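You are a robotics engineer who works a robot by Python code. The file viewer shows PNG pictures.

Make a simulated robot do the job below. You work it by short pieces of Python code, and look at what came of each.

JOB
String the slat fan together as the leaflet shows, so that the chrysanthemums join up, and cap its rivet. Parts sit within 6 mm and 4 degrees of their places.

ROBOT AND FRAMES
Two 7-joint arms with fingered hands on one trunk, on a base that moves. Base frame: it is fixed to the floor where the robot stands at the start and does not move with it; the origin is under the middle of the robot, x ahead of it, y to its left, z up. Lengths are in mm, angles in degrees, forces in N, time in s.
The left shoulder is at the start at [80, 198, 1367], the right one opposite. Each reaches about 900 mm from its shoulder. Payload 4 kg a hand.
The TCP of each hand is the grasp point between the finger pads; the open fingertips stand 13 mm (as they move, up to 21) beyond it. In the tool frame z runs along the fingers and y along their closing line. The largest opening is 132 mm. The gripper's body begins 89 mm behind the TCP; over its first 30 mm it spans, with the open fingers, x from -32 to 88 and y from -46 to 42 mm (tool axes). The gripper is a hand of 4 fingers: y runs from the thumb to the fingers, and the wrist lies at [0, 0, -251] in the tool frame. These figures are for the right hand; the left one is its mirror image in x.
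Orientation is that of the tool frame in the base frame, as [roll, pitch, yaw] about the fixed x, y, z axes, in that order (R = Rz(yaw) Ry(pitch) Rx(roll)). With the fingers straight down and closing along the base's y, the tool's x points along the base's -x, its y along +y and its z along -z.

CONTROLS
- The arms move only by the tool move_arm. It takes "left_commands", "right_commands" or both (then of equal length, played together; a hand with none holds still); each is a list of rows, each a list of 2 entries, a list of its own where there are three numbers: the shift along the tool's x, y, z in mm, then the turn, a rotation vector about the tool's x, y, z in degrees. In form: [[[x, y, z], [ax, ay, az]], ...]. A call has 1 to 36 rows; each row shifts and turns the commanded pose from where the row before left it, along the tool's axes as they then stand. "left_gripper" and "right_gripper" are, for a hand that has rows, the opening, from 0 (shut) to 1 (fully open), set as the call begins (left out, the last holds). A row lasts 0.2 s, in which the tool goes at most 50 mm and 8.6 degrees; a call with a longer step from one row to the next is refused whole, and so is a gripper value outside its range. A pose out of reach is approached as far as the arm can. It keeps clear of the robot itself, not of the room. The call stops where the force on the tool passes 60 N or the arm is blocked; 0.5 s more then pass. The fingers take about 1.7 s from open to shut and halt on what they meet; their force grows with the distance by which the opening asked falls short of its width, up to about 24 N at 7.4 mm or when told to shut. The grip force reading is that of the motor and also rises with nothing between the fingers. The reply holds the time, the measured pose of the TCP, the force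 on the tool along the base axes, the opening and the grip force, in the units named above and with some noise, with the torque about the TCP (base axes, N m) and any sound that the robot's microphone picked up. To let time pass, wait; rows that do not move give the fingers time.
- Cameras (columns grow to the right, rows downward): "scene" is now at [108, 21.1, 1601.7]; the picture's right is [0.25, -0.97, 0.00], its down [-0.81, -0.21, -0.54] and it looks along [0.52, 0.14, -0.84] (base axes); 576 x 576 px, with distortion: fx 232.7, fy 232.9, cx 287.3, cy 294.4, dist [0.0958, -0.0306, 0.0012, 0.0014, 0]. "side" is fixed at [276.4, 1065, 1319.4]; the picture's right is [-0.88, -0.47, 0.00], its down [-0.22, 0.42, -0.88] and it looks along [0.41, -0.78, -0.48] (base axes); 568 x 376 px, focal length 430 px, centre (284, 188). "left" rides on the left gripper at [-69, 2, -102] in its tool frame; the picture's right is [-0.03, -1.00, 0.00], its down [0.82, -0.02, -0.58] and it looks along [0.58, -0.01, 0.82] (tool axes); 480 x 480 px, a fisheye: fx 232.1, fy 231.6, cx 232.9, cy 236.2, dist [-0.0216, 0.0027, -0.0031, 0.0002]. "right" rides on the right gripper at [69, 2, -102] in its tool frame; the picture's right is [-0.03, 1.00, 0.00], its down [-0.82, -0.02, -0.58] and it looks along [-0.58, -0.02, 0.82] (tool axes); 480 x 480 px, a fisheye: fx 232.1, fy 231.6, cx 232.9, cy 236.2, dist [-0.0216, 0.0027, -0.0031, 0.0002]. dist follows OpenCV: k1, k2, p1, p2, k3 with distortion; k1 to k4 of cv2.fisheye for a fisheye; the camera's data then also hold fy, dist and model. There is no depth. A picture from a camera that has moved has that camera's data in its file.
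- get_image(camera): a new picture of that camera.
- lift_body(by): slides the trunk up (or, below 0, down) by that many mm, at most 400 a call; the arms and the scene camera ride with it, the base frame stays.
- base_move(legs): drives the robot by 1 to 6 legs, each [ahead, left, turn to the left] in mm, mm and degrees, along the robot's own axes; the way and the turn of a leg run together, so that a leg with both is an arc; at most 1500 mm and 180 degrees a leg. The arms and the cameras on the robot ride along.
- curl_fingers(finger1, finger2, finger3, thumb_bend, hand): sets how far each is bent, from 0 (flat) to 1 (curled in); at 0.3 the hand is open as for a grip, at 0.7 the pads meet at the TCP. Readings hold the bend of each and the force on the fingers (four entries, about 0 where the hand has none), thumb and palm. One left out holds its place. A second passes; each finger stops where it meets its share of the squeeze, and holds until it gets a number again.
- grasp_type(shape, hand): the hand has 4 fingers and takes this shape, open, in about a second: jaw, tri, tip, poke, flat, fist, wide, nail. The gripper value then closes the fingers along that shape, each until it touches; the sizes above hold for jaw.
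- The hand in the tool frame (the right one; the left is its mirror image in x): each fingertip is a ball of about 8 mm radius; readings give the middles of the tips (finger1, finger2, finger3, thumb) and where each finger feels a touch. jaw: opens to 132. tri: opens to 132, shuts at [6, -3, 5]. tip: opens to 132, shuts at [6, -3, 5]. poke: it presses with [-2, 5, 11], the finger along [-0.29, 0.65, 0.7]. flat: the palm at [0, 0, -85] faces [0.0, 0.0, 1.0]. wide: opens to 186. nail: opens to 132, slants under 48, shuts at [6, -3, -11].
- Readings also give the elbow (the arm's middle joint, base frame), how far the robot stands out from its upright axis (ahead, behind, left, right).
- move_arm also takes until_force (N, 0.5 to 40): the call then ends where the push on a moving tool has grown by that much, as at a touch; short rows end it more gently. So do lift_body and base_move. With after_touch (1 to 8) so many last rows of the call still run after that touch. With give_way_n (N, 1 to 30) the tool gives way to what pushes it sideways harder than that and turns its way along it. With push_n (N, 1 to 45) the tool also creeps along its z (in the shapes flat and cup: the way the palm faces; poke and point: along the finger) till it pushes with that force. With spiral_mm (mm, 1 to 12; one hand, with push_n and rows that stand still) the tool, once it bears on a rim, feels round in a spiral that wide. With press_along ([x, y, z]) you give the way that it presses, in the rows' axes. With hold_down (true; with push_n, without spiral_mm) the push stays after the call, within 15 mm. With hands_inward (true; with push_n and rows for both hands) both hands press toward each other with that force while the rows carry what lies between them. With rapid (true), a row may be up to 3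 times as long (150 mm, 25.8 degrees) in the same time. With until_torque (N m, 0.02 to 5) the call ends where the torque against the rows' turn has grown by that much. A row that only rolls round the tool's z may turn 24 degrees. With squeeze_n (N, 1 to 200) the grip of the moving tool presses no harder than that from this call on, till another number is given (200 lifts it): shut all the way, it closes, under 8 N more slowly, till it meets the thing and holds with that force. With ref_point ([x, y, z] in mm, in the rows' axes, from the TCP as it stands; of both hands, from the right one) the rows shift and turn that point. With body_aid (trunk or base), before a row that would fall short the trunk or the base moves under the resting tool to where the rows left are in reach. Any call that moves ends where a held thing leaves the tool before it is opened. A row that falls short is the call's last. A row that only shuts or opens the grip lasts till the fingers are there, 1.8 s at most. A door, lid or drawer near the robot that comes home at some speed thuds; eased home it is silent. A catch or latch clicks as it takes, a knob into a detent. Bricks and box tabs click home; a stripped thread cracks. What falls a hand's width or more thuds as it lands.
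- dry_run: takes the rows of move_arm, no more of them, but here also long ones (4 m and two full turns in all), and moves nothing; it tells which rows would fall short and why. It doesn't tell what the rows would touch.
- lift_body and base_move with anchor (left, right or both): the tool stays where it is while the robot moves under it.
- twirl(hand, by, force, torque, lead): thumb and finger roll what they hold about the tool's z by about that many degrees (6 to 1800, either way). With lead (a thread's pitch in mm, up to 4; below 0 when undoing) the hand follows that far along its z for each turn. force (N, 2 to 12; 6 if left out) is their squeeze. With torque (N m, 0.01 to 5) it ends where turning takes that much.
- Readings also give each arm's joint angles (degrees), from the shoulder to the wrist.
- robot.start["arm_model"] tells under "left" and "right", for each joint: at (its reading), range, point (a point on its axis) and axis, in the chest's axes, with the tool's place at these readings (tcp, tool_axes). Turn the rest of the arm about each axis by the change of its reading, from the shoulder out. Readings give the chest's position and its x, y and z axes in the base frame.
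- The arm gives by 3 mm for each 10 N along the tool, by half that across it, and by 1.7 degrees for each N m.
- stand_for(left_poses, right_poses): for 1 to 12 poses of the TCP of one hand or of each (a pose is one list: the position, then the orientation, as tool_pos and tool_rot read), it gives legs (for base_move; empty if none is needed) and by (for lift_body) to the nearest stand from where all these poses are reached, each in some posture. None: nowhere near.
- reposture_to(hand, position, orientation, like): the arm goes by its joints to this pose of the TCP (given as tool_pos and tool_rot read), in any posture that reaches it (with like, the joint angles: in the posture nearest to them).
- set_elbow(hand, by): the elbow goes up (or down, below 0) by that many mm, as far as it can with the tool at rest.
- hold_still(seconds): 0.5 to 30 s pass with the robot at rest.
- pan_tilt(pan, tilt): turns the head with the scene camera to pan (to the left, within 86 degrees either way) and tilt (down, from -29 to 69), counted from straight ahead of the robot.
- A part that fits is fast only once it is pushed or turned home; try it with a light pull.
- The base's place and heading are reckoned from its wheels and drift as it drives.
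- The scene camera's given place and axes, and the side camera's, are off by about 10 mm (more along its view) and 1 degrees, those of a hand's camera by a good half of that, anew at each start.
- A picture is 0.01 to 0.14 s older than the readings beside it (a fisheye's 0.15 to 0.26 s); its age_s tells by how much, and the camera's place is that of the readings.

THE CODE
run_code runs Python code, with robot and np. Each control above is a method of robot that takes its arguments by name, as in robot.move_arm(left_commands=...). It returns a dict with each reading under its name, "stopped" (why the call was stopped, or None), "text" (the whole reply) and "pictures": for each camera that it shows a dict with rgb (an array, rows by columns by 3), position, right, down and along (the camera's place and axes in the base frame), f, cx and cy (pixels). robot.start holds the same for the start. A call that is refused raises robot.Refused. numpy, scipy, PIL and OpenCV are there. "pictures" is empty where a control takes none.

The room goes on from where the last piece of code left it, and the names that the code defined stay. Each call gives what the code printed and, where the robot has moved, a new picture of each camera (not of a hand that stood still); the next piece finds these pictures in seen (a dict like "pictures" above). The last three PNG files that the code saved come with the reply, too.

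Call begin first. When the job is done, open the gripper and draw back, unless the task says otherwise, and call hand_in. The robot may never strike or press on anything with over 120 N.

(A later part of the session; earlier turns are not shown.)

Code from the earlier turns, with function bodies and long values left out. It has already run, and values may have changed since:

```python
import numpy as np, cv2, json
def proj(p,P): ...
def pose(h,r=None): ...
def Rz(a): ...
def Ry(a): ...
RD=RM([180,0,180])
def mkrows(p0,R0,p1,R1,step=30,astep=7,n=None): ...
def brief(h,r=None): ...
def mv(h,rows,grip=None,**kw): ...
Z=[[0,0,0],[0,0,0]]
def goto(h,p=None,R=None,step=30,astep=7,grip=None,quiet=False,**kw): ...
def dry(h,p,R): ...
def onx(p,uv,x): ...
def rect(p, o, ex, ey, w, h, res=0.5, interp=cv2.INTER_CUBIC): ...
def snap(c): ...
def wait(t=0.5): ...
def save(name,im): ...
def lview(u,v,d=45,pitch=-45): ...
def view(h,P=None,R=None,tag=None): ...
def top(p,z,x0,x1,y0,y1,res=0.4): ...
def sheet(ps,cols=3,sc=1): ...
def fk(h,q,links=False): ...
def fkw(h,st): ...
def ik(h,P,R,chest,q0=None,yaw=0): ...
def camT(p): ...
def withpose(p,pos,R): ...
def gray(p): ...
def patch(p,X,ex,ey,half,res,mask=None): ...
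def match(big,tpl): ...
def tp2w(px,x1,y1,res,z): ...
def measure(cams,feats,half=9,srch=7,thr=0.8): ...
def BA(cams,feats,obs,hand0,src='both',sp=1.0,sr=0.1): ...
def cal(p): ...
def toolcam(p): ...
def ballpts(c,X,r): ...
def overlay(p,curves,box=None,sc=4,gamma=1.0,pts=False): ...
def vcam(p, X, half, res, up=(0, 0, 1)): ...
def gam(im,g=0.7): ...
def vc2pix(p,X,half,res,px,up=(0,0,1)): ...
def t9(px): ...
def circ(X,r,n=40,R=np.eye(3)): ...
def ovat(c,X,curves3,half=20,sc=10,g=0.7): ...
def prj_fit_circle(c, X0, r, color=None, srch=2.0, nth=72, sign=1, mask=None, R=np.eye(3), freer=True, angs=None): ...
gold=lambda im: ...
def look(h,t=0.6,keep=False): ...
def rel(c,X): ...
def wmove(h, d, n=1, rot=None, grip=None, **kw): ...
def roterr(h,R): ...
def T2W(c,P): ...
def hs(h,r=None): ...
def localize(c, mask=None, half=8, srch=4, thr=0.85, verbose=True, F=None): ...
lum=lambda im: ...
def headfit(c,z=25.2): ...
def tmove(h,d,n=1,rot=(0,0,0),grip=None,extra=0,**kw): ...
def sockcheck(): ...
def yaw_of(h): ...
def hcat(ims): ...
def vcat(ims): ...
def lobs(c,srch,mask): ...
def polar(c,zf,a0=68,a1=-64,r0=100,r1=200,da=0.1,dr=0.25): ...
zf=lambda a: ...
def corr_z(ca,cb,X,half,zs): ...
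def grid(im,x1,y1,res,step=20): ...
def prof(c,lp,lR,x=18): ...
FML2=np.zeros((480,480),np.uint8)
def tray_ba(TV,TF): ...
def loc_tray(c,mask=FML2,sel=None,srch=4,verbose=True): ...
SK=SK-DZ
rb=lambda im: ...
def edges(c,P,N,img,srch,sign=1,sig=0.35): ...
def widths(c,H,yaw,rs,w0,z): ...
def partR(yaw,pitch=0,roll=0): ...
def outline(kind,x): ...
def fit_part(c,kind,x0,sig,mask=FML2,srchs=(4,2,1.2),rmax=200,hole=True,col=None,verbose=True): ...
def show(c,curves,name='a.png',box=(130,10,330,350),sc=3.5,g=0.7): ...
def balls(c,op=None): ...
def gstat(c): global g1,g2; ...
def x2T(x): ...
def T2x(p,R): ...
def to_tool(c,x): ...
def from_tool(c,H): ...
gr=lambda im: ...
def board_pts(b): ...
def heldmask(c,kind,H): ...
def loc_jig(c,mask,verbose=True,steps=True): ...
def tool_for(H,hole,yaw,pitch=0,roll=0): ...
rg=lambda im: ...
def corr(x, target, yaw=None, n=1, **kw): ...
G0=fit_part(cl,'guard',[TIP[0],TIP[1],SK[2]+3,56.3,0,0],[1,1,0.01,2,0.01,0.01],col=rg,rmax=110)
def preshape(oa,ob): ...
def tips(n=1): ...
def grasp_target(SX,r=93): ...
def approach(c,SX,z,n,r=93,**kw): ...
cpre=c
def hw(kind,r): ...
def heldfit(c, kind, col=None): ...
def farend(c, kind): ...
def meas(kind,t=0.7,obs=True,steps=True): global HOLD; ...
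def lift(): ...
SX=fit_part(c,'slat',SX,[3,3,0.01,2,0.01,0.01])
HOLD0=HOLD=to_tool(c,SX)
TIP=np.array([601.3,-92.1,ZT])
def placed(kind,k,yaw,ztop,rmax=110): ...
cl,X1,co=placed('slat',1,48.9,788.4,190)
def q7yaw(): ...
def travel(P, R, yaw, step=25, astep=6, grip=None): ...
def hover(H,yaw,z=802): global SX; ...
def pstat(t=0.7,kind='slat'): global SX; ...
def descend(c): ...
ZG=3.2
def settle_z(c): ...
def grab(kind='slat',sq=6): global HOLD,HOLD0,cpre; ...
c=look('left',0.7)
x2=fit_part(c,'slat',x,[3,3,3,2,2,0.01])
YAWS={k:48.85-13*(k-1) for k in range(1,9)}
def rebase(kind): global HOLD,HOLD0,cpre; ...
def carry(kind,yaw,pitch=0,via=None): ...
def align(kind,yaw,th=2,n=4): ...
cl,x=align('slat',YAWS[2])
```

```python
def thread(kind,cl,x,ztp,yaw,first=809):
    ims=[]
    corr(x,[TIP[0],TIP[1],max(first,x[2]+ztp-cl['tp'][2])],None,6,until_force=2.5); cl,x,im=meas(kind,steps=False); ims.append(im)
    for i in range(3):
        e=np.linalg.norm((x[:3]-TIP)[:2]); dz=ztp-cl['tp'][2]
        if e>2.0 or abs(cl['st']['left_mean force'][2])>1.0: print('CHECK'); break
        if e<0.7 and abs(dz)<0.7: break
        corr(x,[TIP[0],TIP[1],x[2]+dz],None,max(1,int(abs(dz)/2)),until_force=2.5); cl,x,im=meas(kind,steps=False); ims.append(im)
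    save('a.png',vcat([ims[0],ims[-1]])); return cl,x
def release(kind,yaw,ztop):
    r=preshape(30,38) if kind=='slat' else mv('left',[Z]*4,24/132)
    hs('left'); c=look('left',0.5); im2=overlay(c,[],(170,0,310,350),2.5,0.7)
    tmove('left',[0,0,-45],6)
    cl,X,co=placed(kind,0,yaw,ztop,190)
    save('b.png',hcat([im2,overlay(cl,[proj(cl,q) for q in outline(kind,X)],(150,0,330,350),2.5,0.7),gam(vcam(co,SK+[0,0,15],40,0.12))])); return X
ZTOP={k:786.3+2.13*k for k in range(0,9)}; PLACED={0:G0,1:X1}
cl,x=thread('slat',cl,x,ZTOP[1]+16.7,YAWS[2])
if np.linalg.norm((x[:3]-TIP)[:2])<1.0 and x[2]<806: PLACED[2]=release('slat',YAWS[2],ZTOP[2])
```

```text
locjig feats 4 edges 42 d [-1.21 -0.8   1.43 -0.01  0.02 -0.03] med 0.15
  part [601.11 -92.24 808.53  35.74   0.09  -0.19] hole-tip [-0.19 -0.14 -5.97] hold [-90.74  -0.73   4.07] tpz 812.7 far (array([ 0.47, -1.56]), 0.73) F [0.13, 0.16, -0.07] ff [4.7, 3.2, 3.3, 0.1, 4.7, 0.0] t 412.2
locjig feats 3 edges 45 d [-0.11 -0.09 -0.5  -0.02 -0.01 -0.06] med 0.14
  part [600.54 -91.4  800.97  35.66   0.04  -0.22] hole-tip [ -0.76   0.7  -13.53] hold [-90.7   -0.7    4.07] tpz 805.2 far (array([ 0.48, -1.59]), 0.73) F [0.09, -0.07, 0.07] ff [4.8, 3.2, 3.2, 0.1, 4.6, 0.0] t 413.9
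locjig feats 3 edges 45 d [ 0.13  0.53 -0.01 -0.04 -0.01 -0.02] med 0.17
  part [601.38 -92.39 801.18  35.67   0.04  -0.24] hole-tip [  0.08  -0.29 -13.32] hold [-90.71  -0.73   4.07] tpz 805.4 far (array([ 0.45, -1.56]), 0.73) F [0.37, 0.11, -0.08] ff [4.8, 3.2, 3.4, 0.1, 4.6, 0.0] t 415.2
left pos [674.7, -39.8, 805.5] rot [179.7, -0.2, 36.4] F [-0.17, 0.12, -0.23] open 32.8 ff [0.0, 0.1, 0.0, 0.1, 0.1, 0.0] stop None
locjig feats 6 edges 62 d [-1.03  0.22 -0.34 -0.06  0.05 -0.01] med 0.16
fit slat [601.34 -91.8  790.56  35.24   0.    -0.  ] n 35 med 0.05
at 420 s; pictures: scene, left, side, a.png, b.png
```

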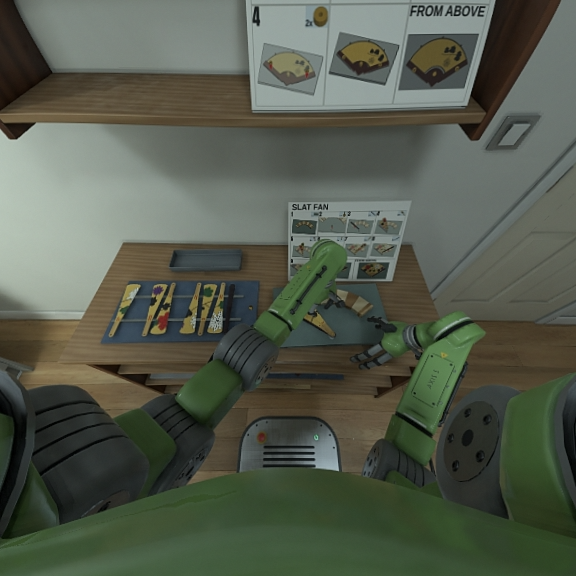

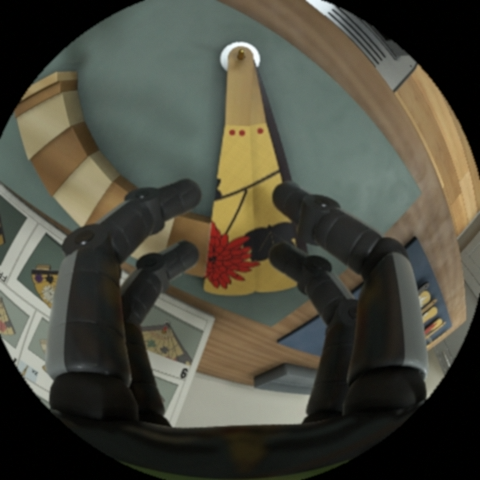

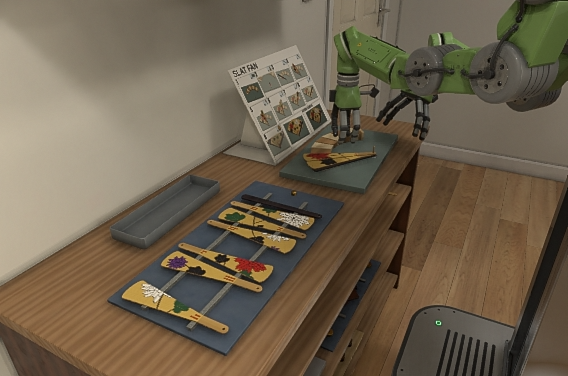

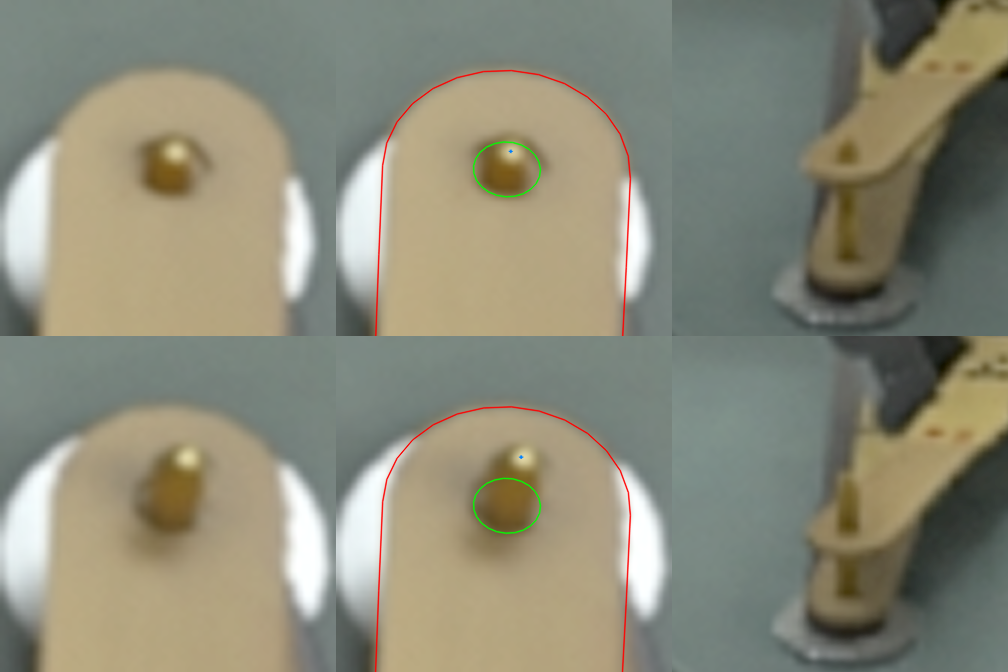

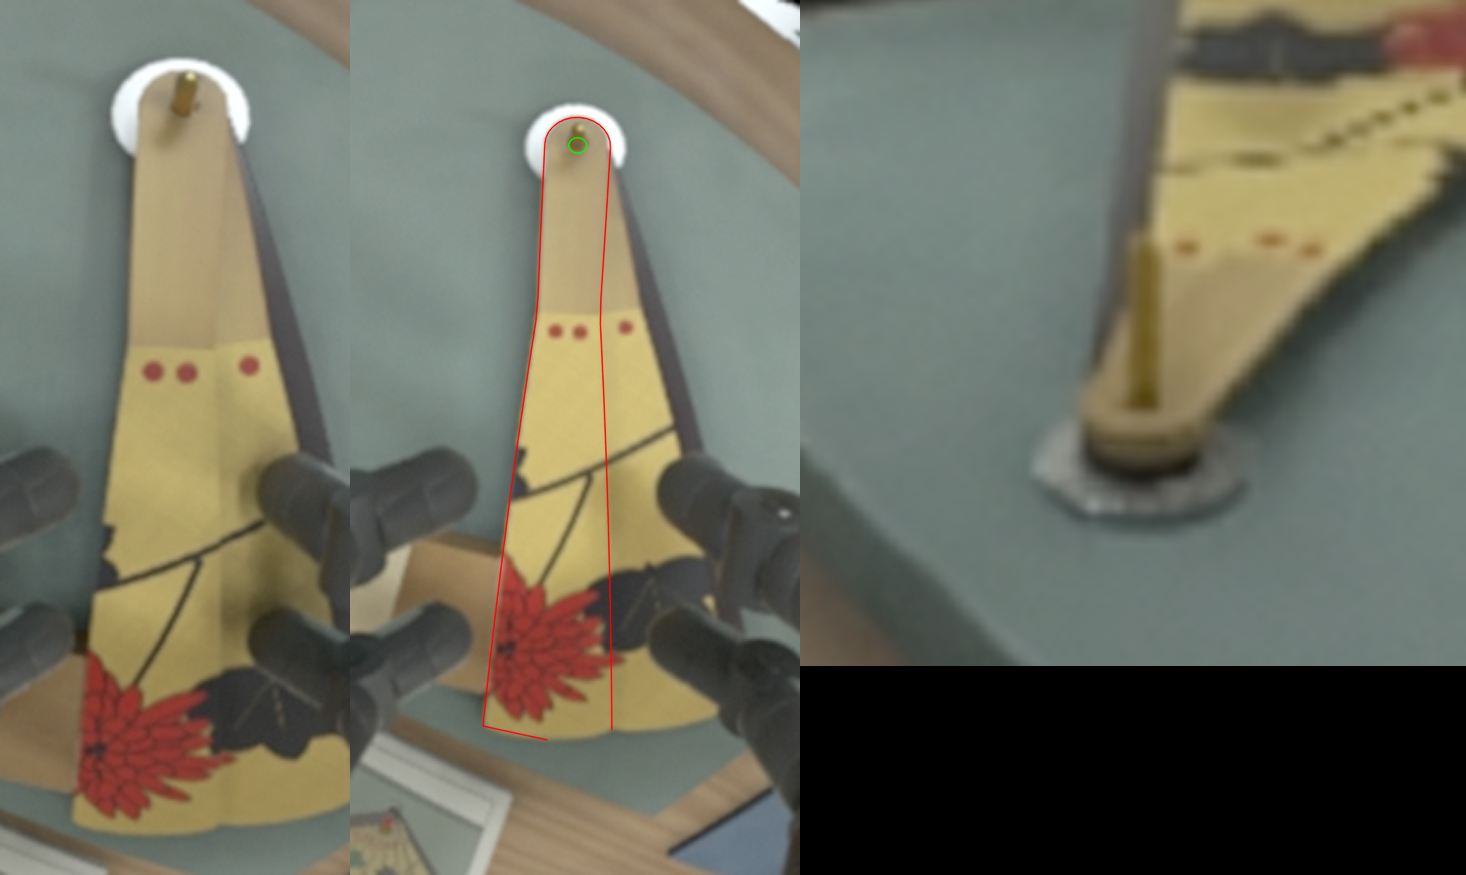

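```python
def pol(r,a,z): return np.array([SK[0]+r*np.cos(np.radians(a)),SK[1]+r*np.sin(np.radians(a)),z])
def edgeview(ang,z,name='a.png'):
    # low view along the riser from the pivot side, a bit to the right of it
    tgt=pol(130,ang,z); R=Rz(180+ang+25)@Ry(25)@RD
    P=tgt-55*Rz(ang+25)[:,0]*0+np.array([0,0,62])
    travel(P,R,180+ang+25,step=20,astep=5); c=look('left',0.7); cl=loc_jig(c,FML2,steps=False)
    return cl
co=look('right',0.5)
cl=edgeview(27.8,790.5)
save('a.png',hcat([gam(vcam(co,pol(140,28,790),50,0.16)),gam(vcam(cl,pol(140,28,790),40,0.12))]))
```

```text
left t 422.4 pos [714.6, -33.8, 853.5] rot [-179.8, -24.9, 52.9] F [-0.2, 0.4, 0.5] open 34.0 gf 0.1 stopped None
   q [-43.7, 23.3, 43.2, 24.2, 12.9, -114.2, 43.4]
locjig feats 6 edges 34 d [-0.19  0.5  -0.86 -0.01 -0.09 -0.07] med 0.16
at 423 s; pictures: scene, left, side, a.png
```

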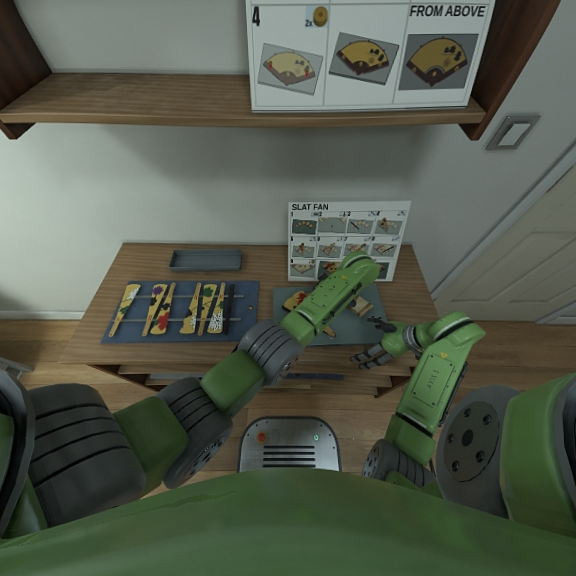

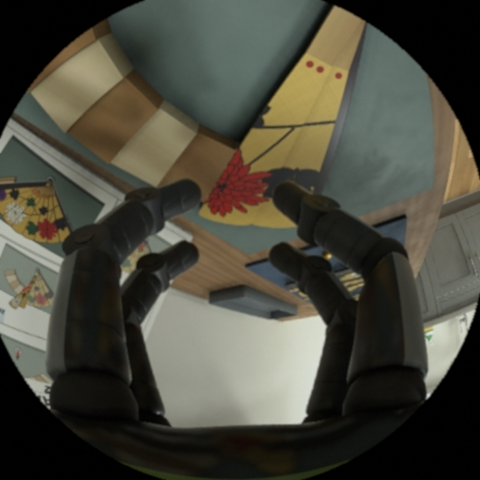

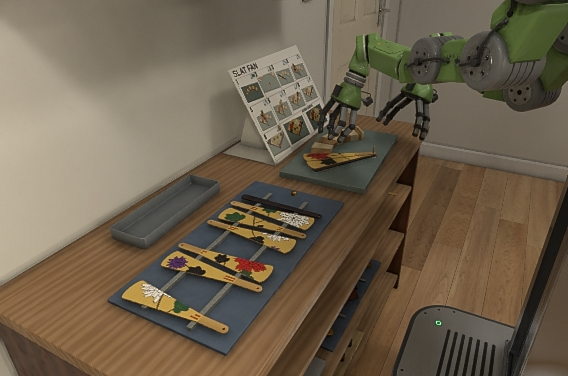

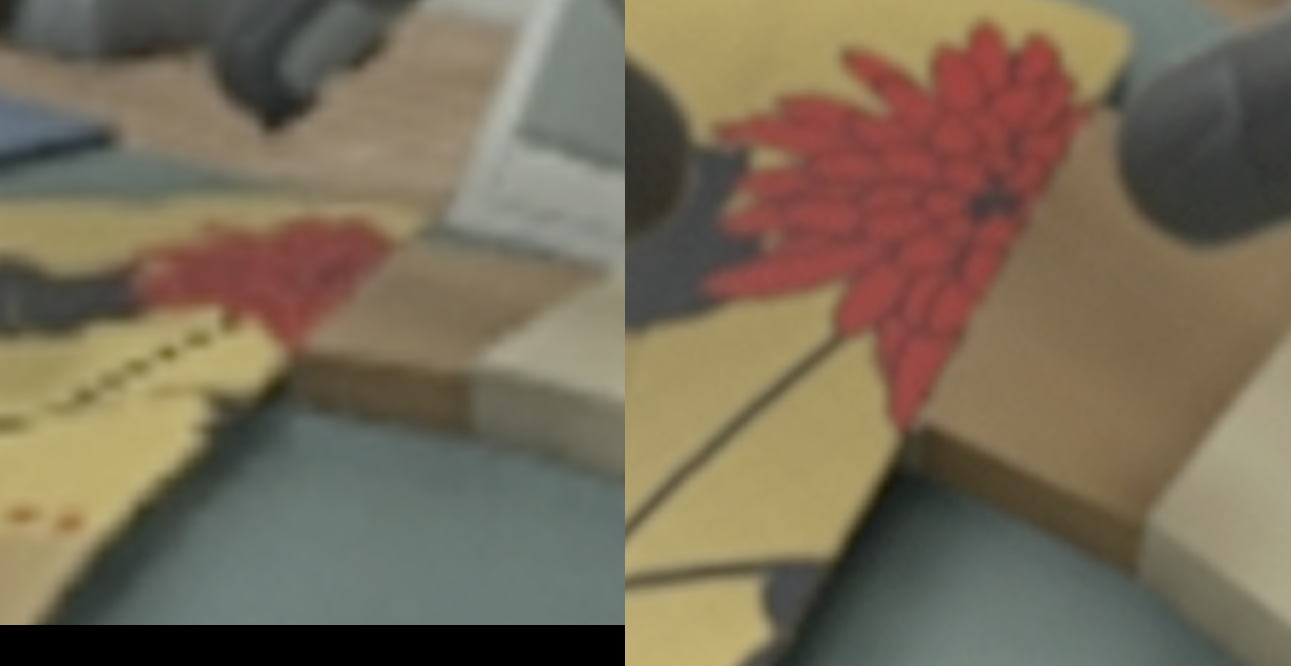

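```python
def descend(c):
    approach(c,SX,795,2); c=pstat()
    lat=(c['tR'].T@(grasp_target(SX)[0]-c['tp']))[1]
    if abs(lat)>0.8: approach(c,SX,794.5,1); c=pstat()
    approach(c,SX,c['tp'][2]-(c['zrel']-8),4,until_force=3); c=pstat()
    approach(c,SX,c['tp'][2]-(c['zrel']-3.0),6,until_force=4); c=pstat()
    for i in range(3):
        if c['st']['left_mean force'][2]>1.8 or c['zrel']<3.3: break
        tmove('left',[0,0,1.0],1); c=pstat()
    return c
def grab(kind='slat',sq=6):
    global cpre,HOLD,HOLD0
    r=mv('left',[Z]*6,0,squeeze_n=sq); c=pstat(0.5,kind); cpre=c
    x=SX.copy(); x[2]-=c['zrel']-to_tool(c,SX)[0][2]; x=fit_part(c,kind,x,[3,3,0.01,2,0.01,0.01],verbose=False)
    HOLD0=HOLD=to_tool(c,x); print('HOLD',HOLD[0]); ff=c['st']['left_finger forces']
    ok=min(ff[0],ff[1],ff[2],ff[4])>2.5 and HOLD[0][2]<4.8
    if ok:
        mv('left',[[[0,0,-2],[0,0,0]]]*5); wait(0.5); hs('left'); rebase(kind); c=cpre; x=from_tool(c,HOLD); ff=c['st']['left_finger forces']
        ok=min(ff[0],ff[1],ff[2],ff[4])>2 and HOLD[0][2]<5.2 and abs(x[4])<1.2
    save('b.png',overlay(c,[proj(c,q) for q in outline(kind,x)],(130,10,350,350),3,0.7))
    return ok
c=hover([820.4,516.5],180); c=descend(c)
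```

```text
left t 427.6 pos [727.9, 521.5, 861.3] rot [-179.6, -0.4, -179.8] F [0.7, 1.1, -0.2] open 34.2 gf 0.1 stopped None
   q [29.3, 21.7, 55.7, 14.2, 36.8, -112.3, 97.6]
left t 430.2 pos [725.8, 517.6, 801.8] rot [-179.8, -0.1, 179.9] F [0.2, 0.2, 0.3] open 34.2 gf 0.0 stopped None
fit slat [819.79 517.45 778.42 180.22   0.    -0.  ] n 59 med 0.06
[725.9 517.7 801.8] [-179.8   -0.1  179.9]
left pos [726.4, 517.2, 794.2] rot [-179.8, -0.1, 179.9] F [0.14, -0.01, 0.15] open 27.2 ff [0.0, 0.0, 0.1, 0.1, 0.0, 0.1] stop None
   fit [819.3  517.27 778.42 180.22  -0.    -0.  ] rel [-92.93   0.29  15.62] free z 15.12 lat err 0.17
left pos [726.8, 518.1, 789.2] rot [-179.9, -0.1, 179.9] F [-0.22, -0.4, 2.16] open 26.7 ff [1.2, 1.3, 0.0, 0.1, 0.0, 0.1] stop None
    left_touch: [[-22.3, 28.0, 10.0], [14.1, 29.4, 9.6], -, -]
   fit [820.28 517.57 778.42 180.24   0.     0.  ] rel [-93.5   -0.35  10.62] free z 9.13 lat err -0.5
left pos [726.7, 516.6, 786.5] rot [-179.8, -0.1, 179.9] F [-0.26, 0.06, -0.16] open 27.0 ff [0.0, 0.0, 0.1, 0.0, 0.0, 0.1] stop None
   fit [819.73 516.18 778.42 180.21  -0.     0.  ] rel [-93.04  -0.23   7.92] free z 7.24 lat err -0.33
left pos [726.8, 518.3, 785.1] rot [-179.8, -0.1, 179.9] F [0.03, 0.06, -0.3] open 27.0 ff [0.0, 0.0, 0.0, 0.1, 0.0, 0.1] stop None
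   fit [819.78 517.54 778.42 180.26   0.    -0.  ] rel [-92.99  -0.58   6.52] free z 6.09 lat err -0.76
left pos [727.0, 517.7, 784.0] rot [-179.8, -0.1, 179.9] F [-0.34, -0.11, 0.05] open 27.0 ff [0.1, 0.0, 0.0, 0.0, 0.1, 0.0] stop None
   fit [820.02 517.36 778.42 180.27  -0.    -0.  ] rel [-93.03  -0.16   5.42] free z 5.24 lat err -0.37
left pos [726.4, 518.7, 784.5] rot [-179.8, -0.1, 179.9] F [-0.07, -0.18, 0.57] open 27.1 ff [0.1, 0.1, 0.0, 0.0, 0.0, 0.1] stop None
   fit [820.17 518.19 778.42 180.28   0.     0.  ] rel [-93.78  -0.33   5.92] free z 4.24 lat err -0.55
at 440 s; pictures: scene, left, side, a.png
```

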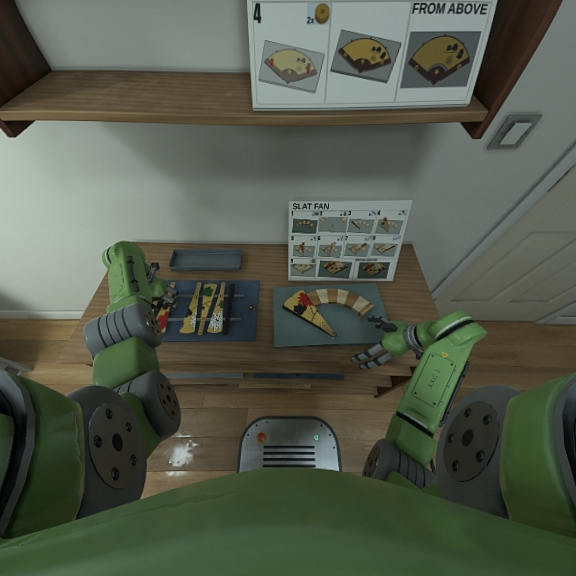

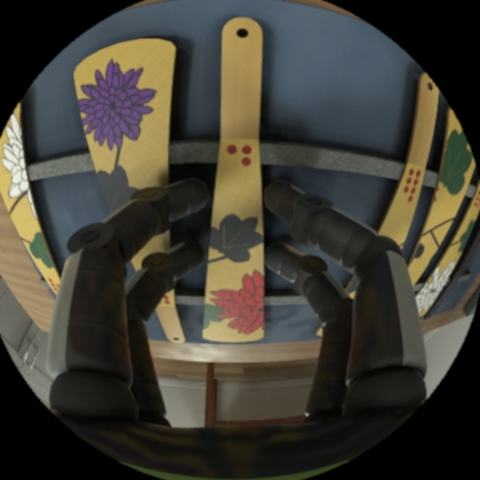

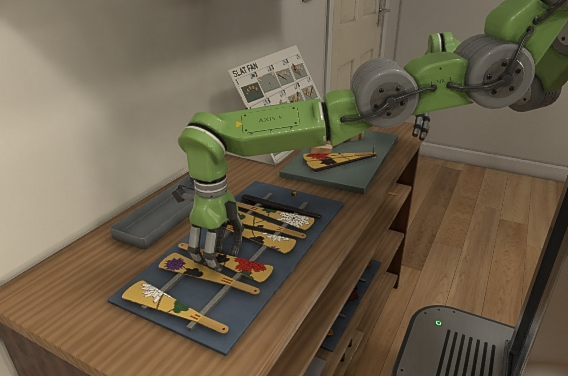

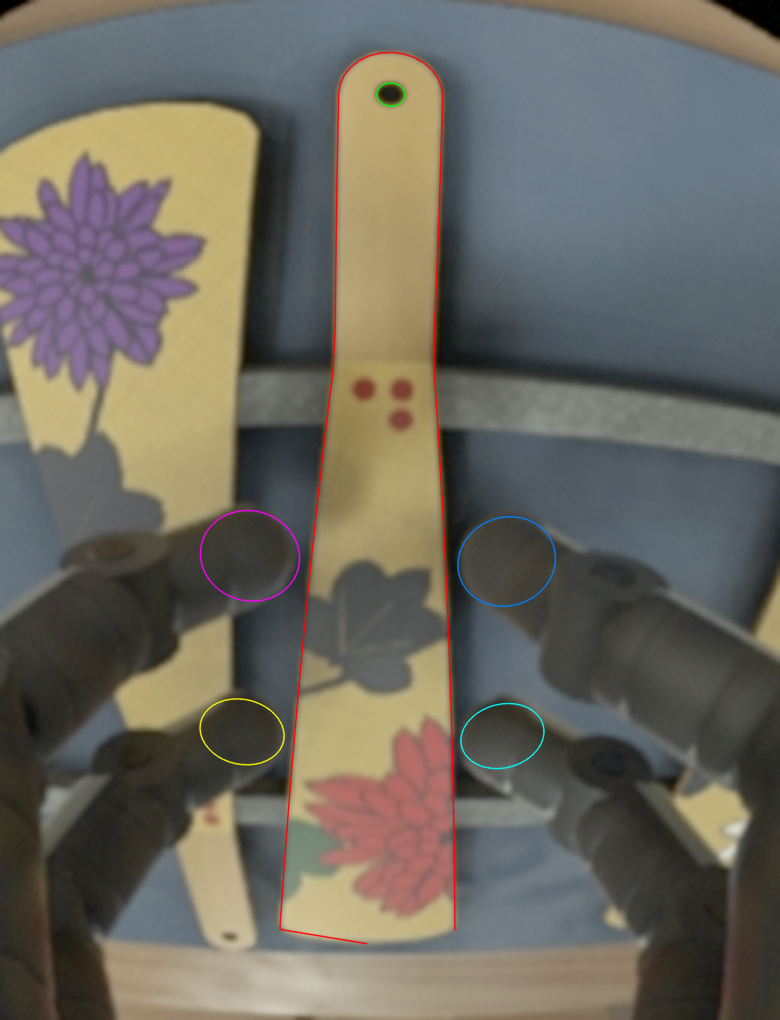

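```python
def press(c,F=2.5):
    for i in range(6):
        if c['st']['left_mean force'][2]>F or c['zrel']<2.8: break
        tmove('left',[0,0,1.2],1); c=pstat()
    return c
c=press(c); ok=grab(); print(ok)
```

```text
left pos [726.5, 518.3, 784.0] rot [-179.9, 0.0, 179.9] F [-0.18, 0.57, 1.72] open 27.1 ff [1.6, 0.1, 0.0, 0.1, 0.0, 0.0] stop None
    left_touch: [[-18.9, 20.0, 14.3], -, -, -]
   fit [820.27 518.19 778.42 180.26   0.     0.  ] rel [-93.77   0.06   5.58] free z 3.88 lat err -0.12
left pos [726.6, 518.9, 784.0] rot [179.9, 0.1, -179.9] F [-0.81, 0.14, 4.6] open 26.4 ff [3.0, 2.0, 0.1, 0.1, 0.0, 0.1] stop None
    left_touch: [[-17.8, 19.0, 13.8], [19.0, 24.9, 13.9], -, -]
   fit [820.33 518.61 778.42 180.44   0.     0.  ] rel [-93.72  -0.47   5.75] free z 3.94 lat err -0.62
left pos [728.1, 518.3, 782.1] rot [-180.0, -0.1, -180.0] F [0.22, -0.2, 3.46] open 23.5 ff [6.0, 6.5, 6.1, 0.0, 5.0, 0.0] stop None
    left_touch: [[-18.0, 11.1, 6.0], [18.9, 16.0, 6.9], [19.4, -16.1, 6.1], [-17.2, -10.8, 4.9]]
   fit [820.23 517.71 778.42 179.82  -0.    -0.  ] rel [-92.14  -0.59   3.52] free z 3.25 lat err 0.1
HOLD [-92.09  -0.59   3.39]
left pos [727.4, 518.1, 790.0] rot [-179.7, -0.1, 180.0] F [-0.07, 0.35, 0.16] open 22.3 ff [3.4, 3.4, 3.5, 0.0, 3.2, 0.1] stop None
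    left_touch: [[-19.0, 10.7, 4.4], [20.1, 14.9, 5.3], [19.2, -15.1, 5.3], [-17.9, -10.9, 4.4]]
rebased [-91.98  -0.66   3.3 ] -0.5074579924411579
True
at 447 s; pictures: scene, left, side, b.png
```

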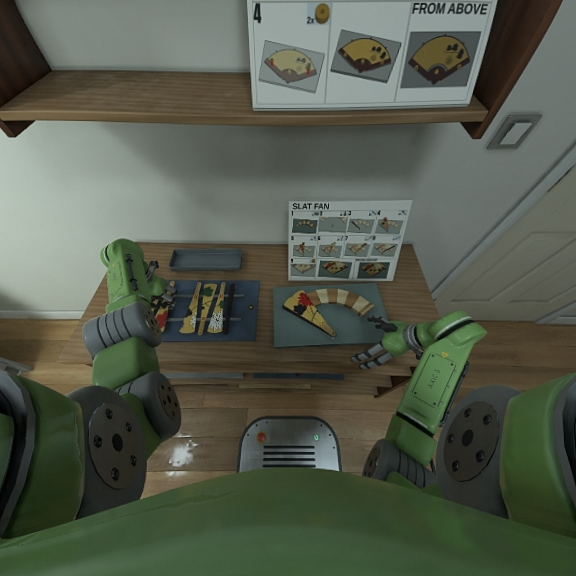

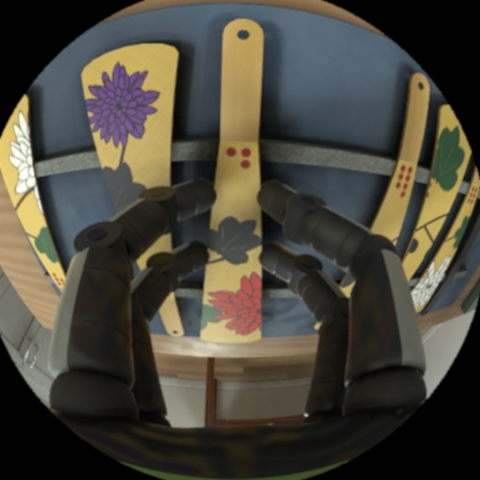

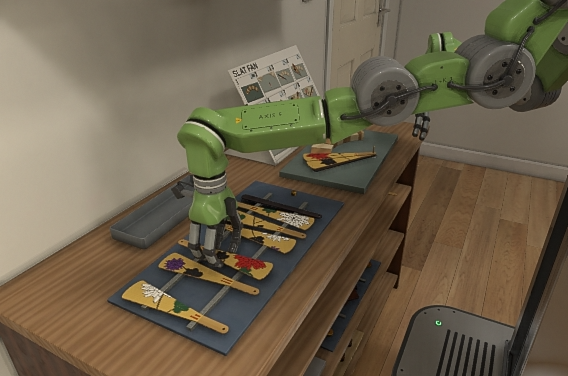

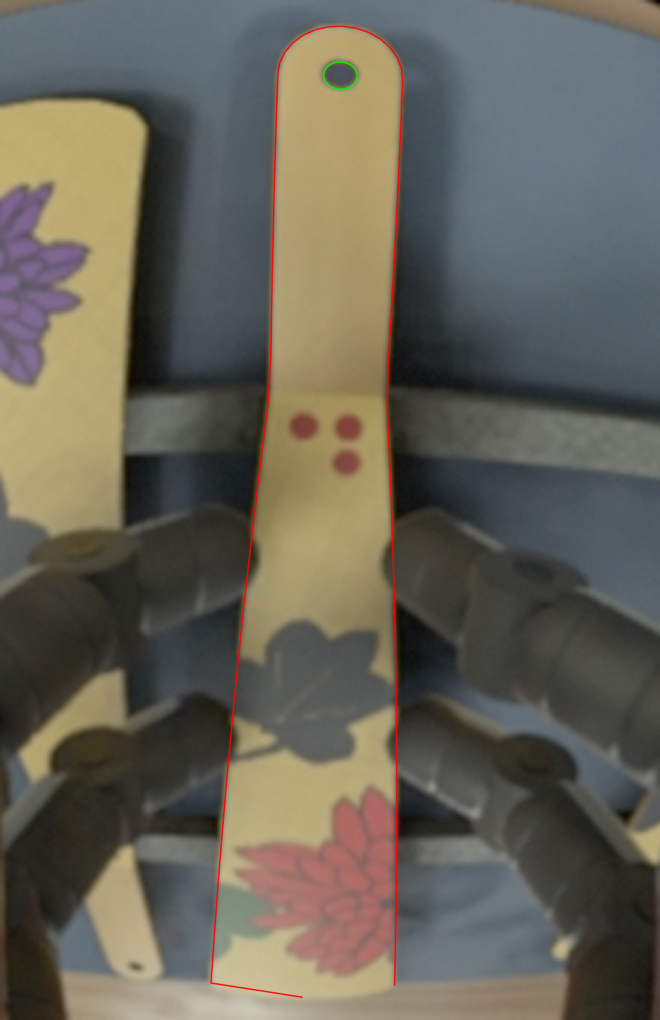

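```python
YAWS={k:48.95-13*(k-1) for k in range(1,9)}
carry('slat',YAWS[3]); cl,x=align('slat',YAWS[3])
```

```text
left t 452.9 pos [687.9, 168.9, 866.1] rot [-179.8, 0.0, 75.2] F [-0.3, -0.2, -0.7] open 22.3 gf 3.7 stopped None
   q [-11.6, -12.4, 77.2, 36.3, 44.8, -126.4, 41.4]
left t 455.5 pos [688.2, -57.7, 858.6] rot [-179.8, -1.0, 23.0] F [0.5, 0.7, 0.2] open 21.7 gf 4.3 stopped None
   q [-36.8, 18.0, 51.8, 25.8, 38.3, -116.9, 8.8]
left t 457.2 pos [685.0, -55.7, 831.1] rot [179.9, -0.1, 23.3] F [-0.2, -0.5, -1.3] open 23.1 gf 4.5 stopped None
locjig feats 9 edges 47 d [-0.84  0.93 -0.06 -0.04 -0.06 -0.01] med 0.1
  part [599.68 -90.91 827.71  23.31  -0.46   0.04] hole-tip [-1.62  1.19 13.21] hold [-91.9   -0.04   3.31] tpz 831.2 far (array([0.61, 0.19]), 0.96) F [0.22, 0.14, -0.01] ff [3.2, 3.9, 3.9, 0.0, 3.2, 0.1] t 457.9
locjig feats 8 edges 43 d [-0.25  0.72 -1.07 -0.06 -0.07 -0.01] med 0.14
  part [600.43 -92.23 818.81  23.27  -0.46   0.02] hole-tip [-0.87 -0.13  4.31] hold [-91.93  -0.05   3.31] tpz 822.3 far (array([0.62, 0.19]), 0.96) F [0.04, 0.09, -0.2] ff [3.2, 3.8, 3.8, 0.0, 3.2, 0.0] t 459.8
locjig feats 8 edges 43 d [-1.21  0.64 -0.74 -0.02 -0.01 -0.05] med 0.17
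  part [601.04 -92.1  817.89  22.72  -0.52   0.08] hole-tip [-0.26 -0.    3.39] hold [-91.92  -0.05   3.31] tpz 821.4 far (array([0.62, 0.18]), 0.96) F [0.03, 0.03, -0.1] ff [3.3, 3.9, 3.8, 0.1, 3.2, 0.0] t 461.1
at 461 s; pictures: scene, left, side, a.png
```

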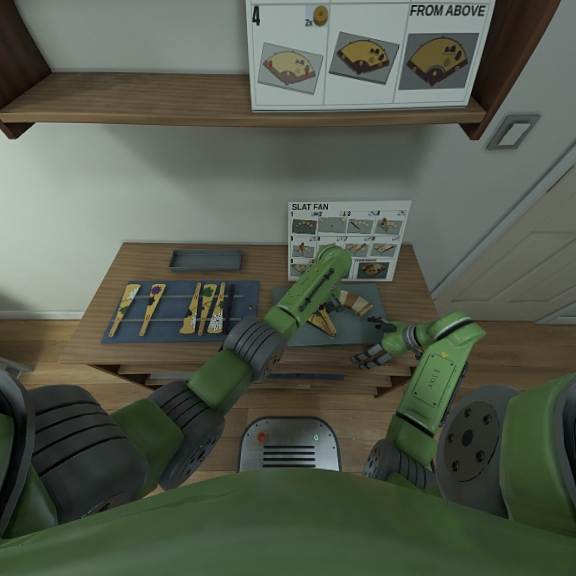

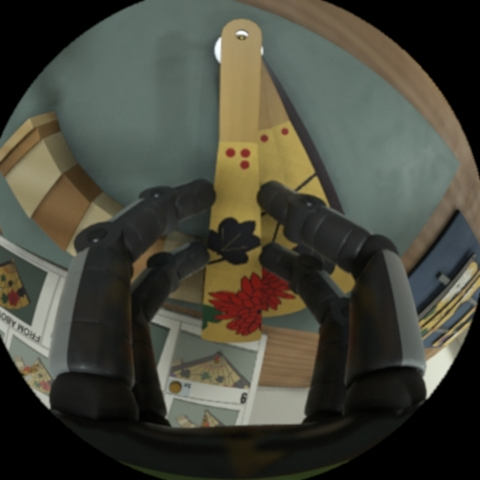

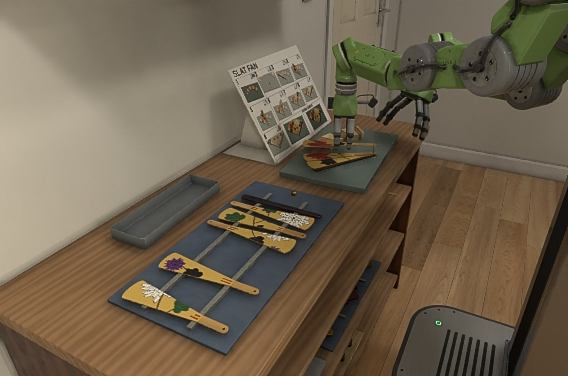

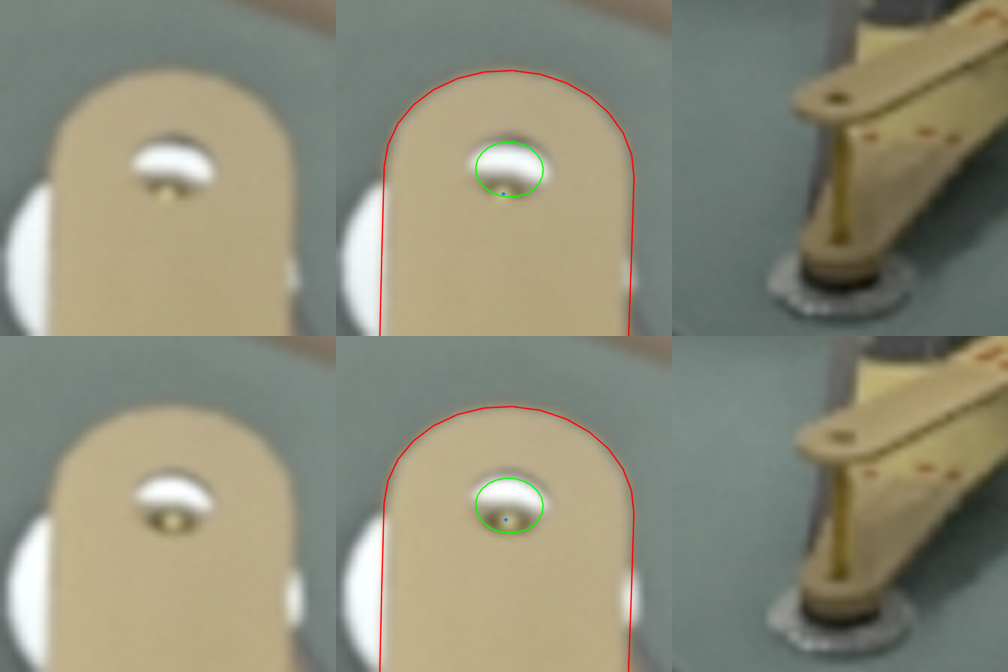

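```python
cl,x=thread('slat',cl,x,ZTOP[2]+16.7,YAWS[3])
if np.linalg.norm((x[:3]-TIP)[:2])<1.0 and x[2]<808 and x[3]>YAWS[3]-0.35: PLACED[3]=release('slat',YAWS[3],ZTOP[3])
```

```text
locjig feats 10 edges 38 d [-0.24  0.03  0.93 -0.01  0.02 -0.05] med 0.15
  part [602.37 -92.5  808.59  22.66  -0.75   0.1 ] hole-tip [ 1.07 -0.4  -5.91] hold [-91.6   -0.16   3.33] tpz 812.0 far (array([0.91, 1.11]), 0.97) F [-0.28, -0.1, -0.01] ff [2.7, 4.3, 4.3, 0.1, 2.9, 0.0] t 463.5
locjig feats 9 edges 37 d [-0.34  0.36  0.2   0.01  0.03 -0.03] med 0.12
  part [601.76 -91.66 803.66  22.65  -2.19   0.12] hole-tip [  0.46   0.44 -10.84] hold [-91.51  -0.16   3.32] tpz 807.1 far (array([0.93, 1.13]), 0.96) F [-0.01, 0.44, 0.05] ff [2.8, 4.3, 4.2, 0.0, 3.0, 0.0] t 465.0
left pos [686.6, -56.9, 806.9] rot [-179.9, -0.1, 22.7] F [0.02, -0.11, -0.15] open 32.1 ff [0.1, 0.0, 0.0, 0.1, 0.1, 0.1] stop None
locjig feats 12 edges 65 d [-0.93 -0.04 -0.22  0.02  0.02  0.02] med 0.16
fit slat [601.95 -91.83 792.69  22.66   0.    -0.  ] n 34 med 0.07
at 469 s; pictures: scene, left, side, a.png, b.png
```

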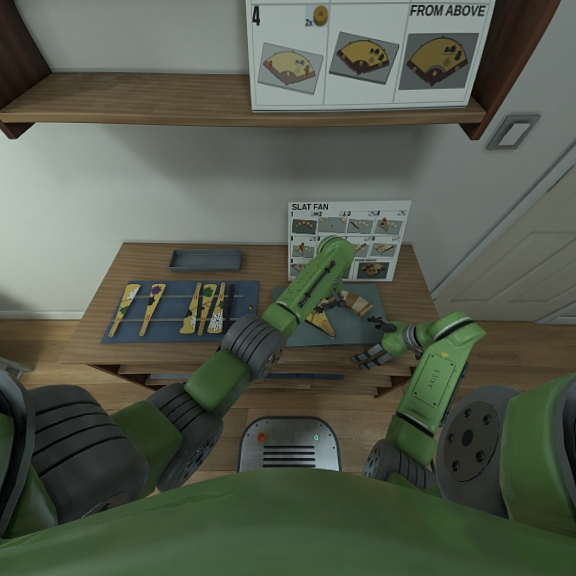

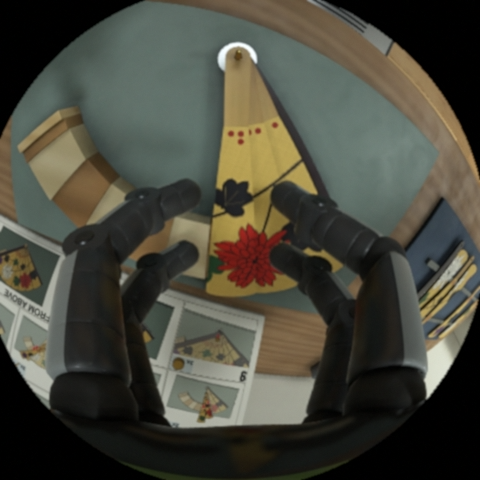

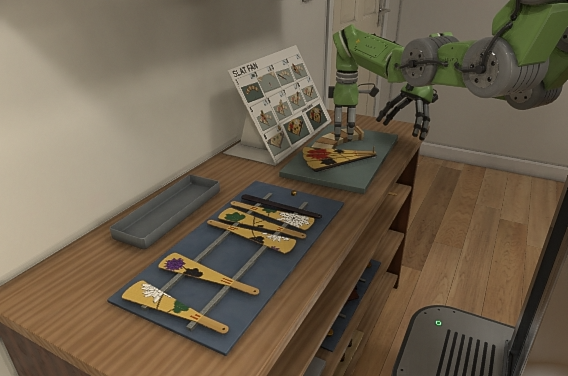

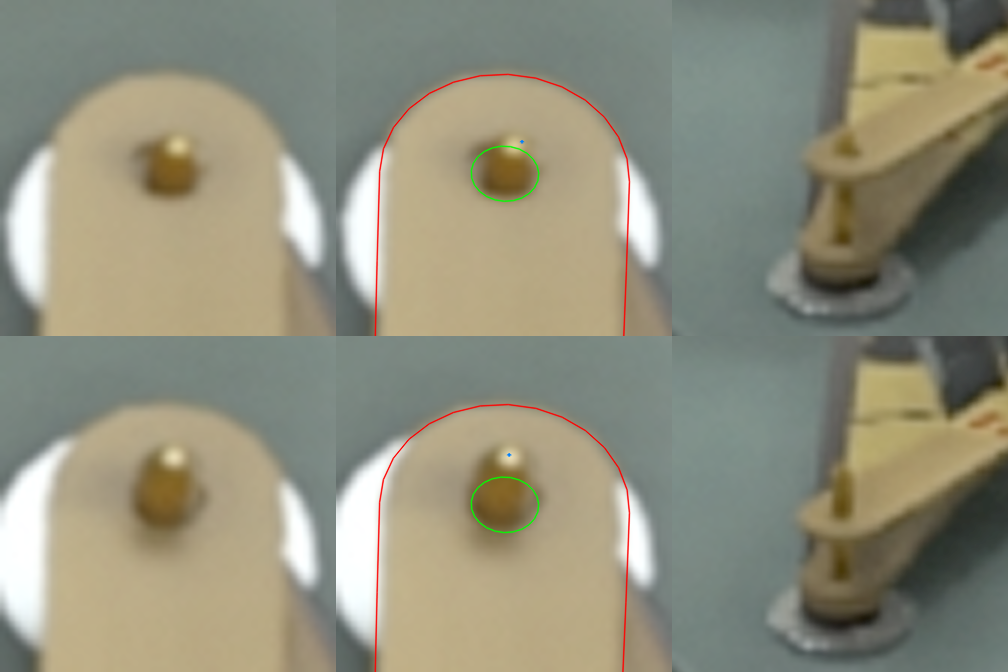

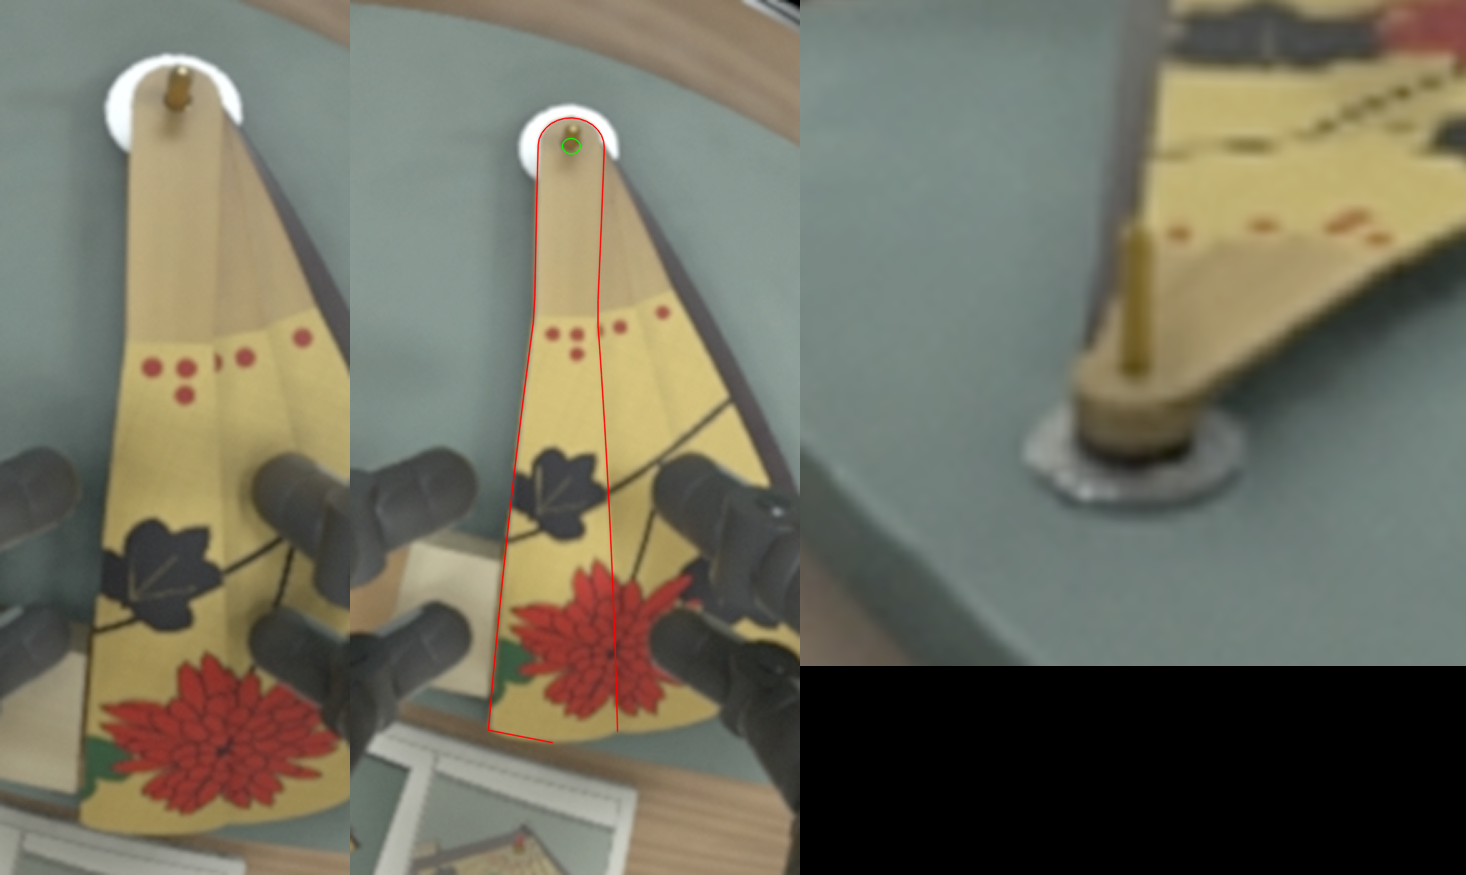

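```python
def heldfit(c,kind,col=None):
    x0=from_tool(c,HOLD0); xs=from_tool(c,HOLD)
    return fit_part(c,kind,np.r_[xs[:2],x0[2],xs[3],x0[4],x0[5]],(1.5,1.5,0.02,1,0.02,0.01),col=col or (rg if kind=='guard' else rb),verbose=False,rmax=200 if kind=='guard' else 72,srchs=(3,1.5,1.2))
c=hover([611.1,370.3],0); c=descend(c); c=press(c); ok=grab(); print(ok)
```

```text
left t 473.6 pos [704.2, 371.3, 859.3] rot [179.7, -0.3, -0.1] F [0.5, -0.2, 0.0] open 33.2 gf 0.0 stopped None
   q [14.5, -2.9, 61.4, 45.1, 47.3, -129.9, -57.8]
left t 475.6 pos [706.8, 369.8, 801.6] rot [-179.8, 0.2, -0.2] F [-0.2, 0.6, 0.2] open 33.2 gf 0.1 stopped None
fit slat [612.05 369.73 778.42   0.09  -0.     0.  ] n 62 med 0.04
[706.6 369.7 801.8] [-179.8    0.1   -0.2]
left pos [704.4, 369.6, 797.1] rot [-179.8, 0.1, -0.2] F [0.01, 0.08, 0.34] open 27.6 ff [0.1, 0.0, 0.1, 0.0, 0.0, 0.0] stop None
   fit [610.96 370.27 778.42   0.08   0.     0.  ] rel [-93.41  -0.27  18.85] free z 18.08 lat err -0.32
left pos [703.2, 370.0, 786.7] rot [-179.8, 0.1, -0.2] F [-0.18, -0.08, 0.15] open 27.2 ff [0.0, 0.0, 0.0, 0.0, 0.0, 0.0] stop None
   fit [610.9  369.77 778.42   0.05  -0.    -0.  ] rel [-92.29   0.58   8.44] free z 8.12 lat err 0.58
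left pos [704.5, 370.6, 783.2] rot [-179.9, 0.2, -0.2] F [0.1, -0.01, 2.35] open 26.5 ff [2.6, 0.0, 0.1, 0.0, 0.1, 0.0] stop None
    left_touch: [[-17.6, 21.0, 15.0], -, -, -]
   fit [611.12 370.99 778.42   0.07  -0.     0.  ] rel [-93.37  -0.05   5.11] free z 4.81 lat err -0.09
left pos [704.5, 370.5, 783.1] rot [-179.9, 0.2, -0.2] F [0.62, -0.47, 3.51] open 26.9 ff [3.9, 0.0, 0.0, 0.1, 0.0, 0.0] stop None
    left_touch: [[-18.3, 19.9, 14.7], -, -, -]
   fit [611.12 371.05 778.42   0.05  -0.    -0.  ] rel [-93.36  -0.21   5.01] free z 4.78 lat err -0.22
left pos [704.4, 370.3, 782.3] rot [-179.9, 0.1, -0.2] F [0.6, -0.9, 2.37] open 23.4 ff [6.3, 6.1, 4.9, 0.0, 5.3, 0.1] stop None
    left_touch: [[-18.2, 11.9, 6.4], [19.3, 15.8, 5.9], [18.3, -15.9, 4.5], [-17.6, -11.1, 5.1]]
   fit [611.72 368.91 778.42   0.74  -0.     0.  ] rel [-92.66   1.73   4.04] free z 3.56 lat err 0.6
HOLD [-92.57   1.73   3.8 ]
left pos [705.4, 369.1, 791.1] rot [-179.8, 0.1, -0.2] F [-0.08, -0.19, -0.01] open 21.9 ff [3.7, 3.8, 3.7, 0.0, 3.7, 0.0] stop None
    left_touch: [[-17.9, 11.6, 5.3], [19.1, 14.9, 4.4], [18.1, -16.0, 5.7], [-18.3, -11.1, 5.4]]
rebased [-92.41   1.33   4.29] -0.18875189666090814
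True
at 488 s; pictures: scene, left, side, a.png, b.png
```

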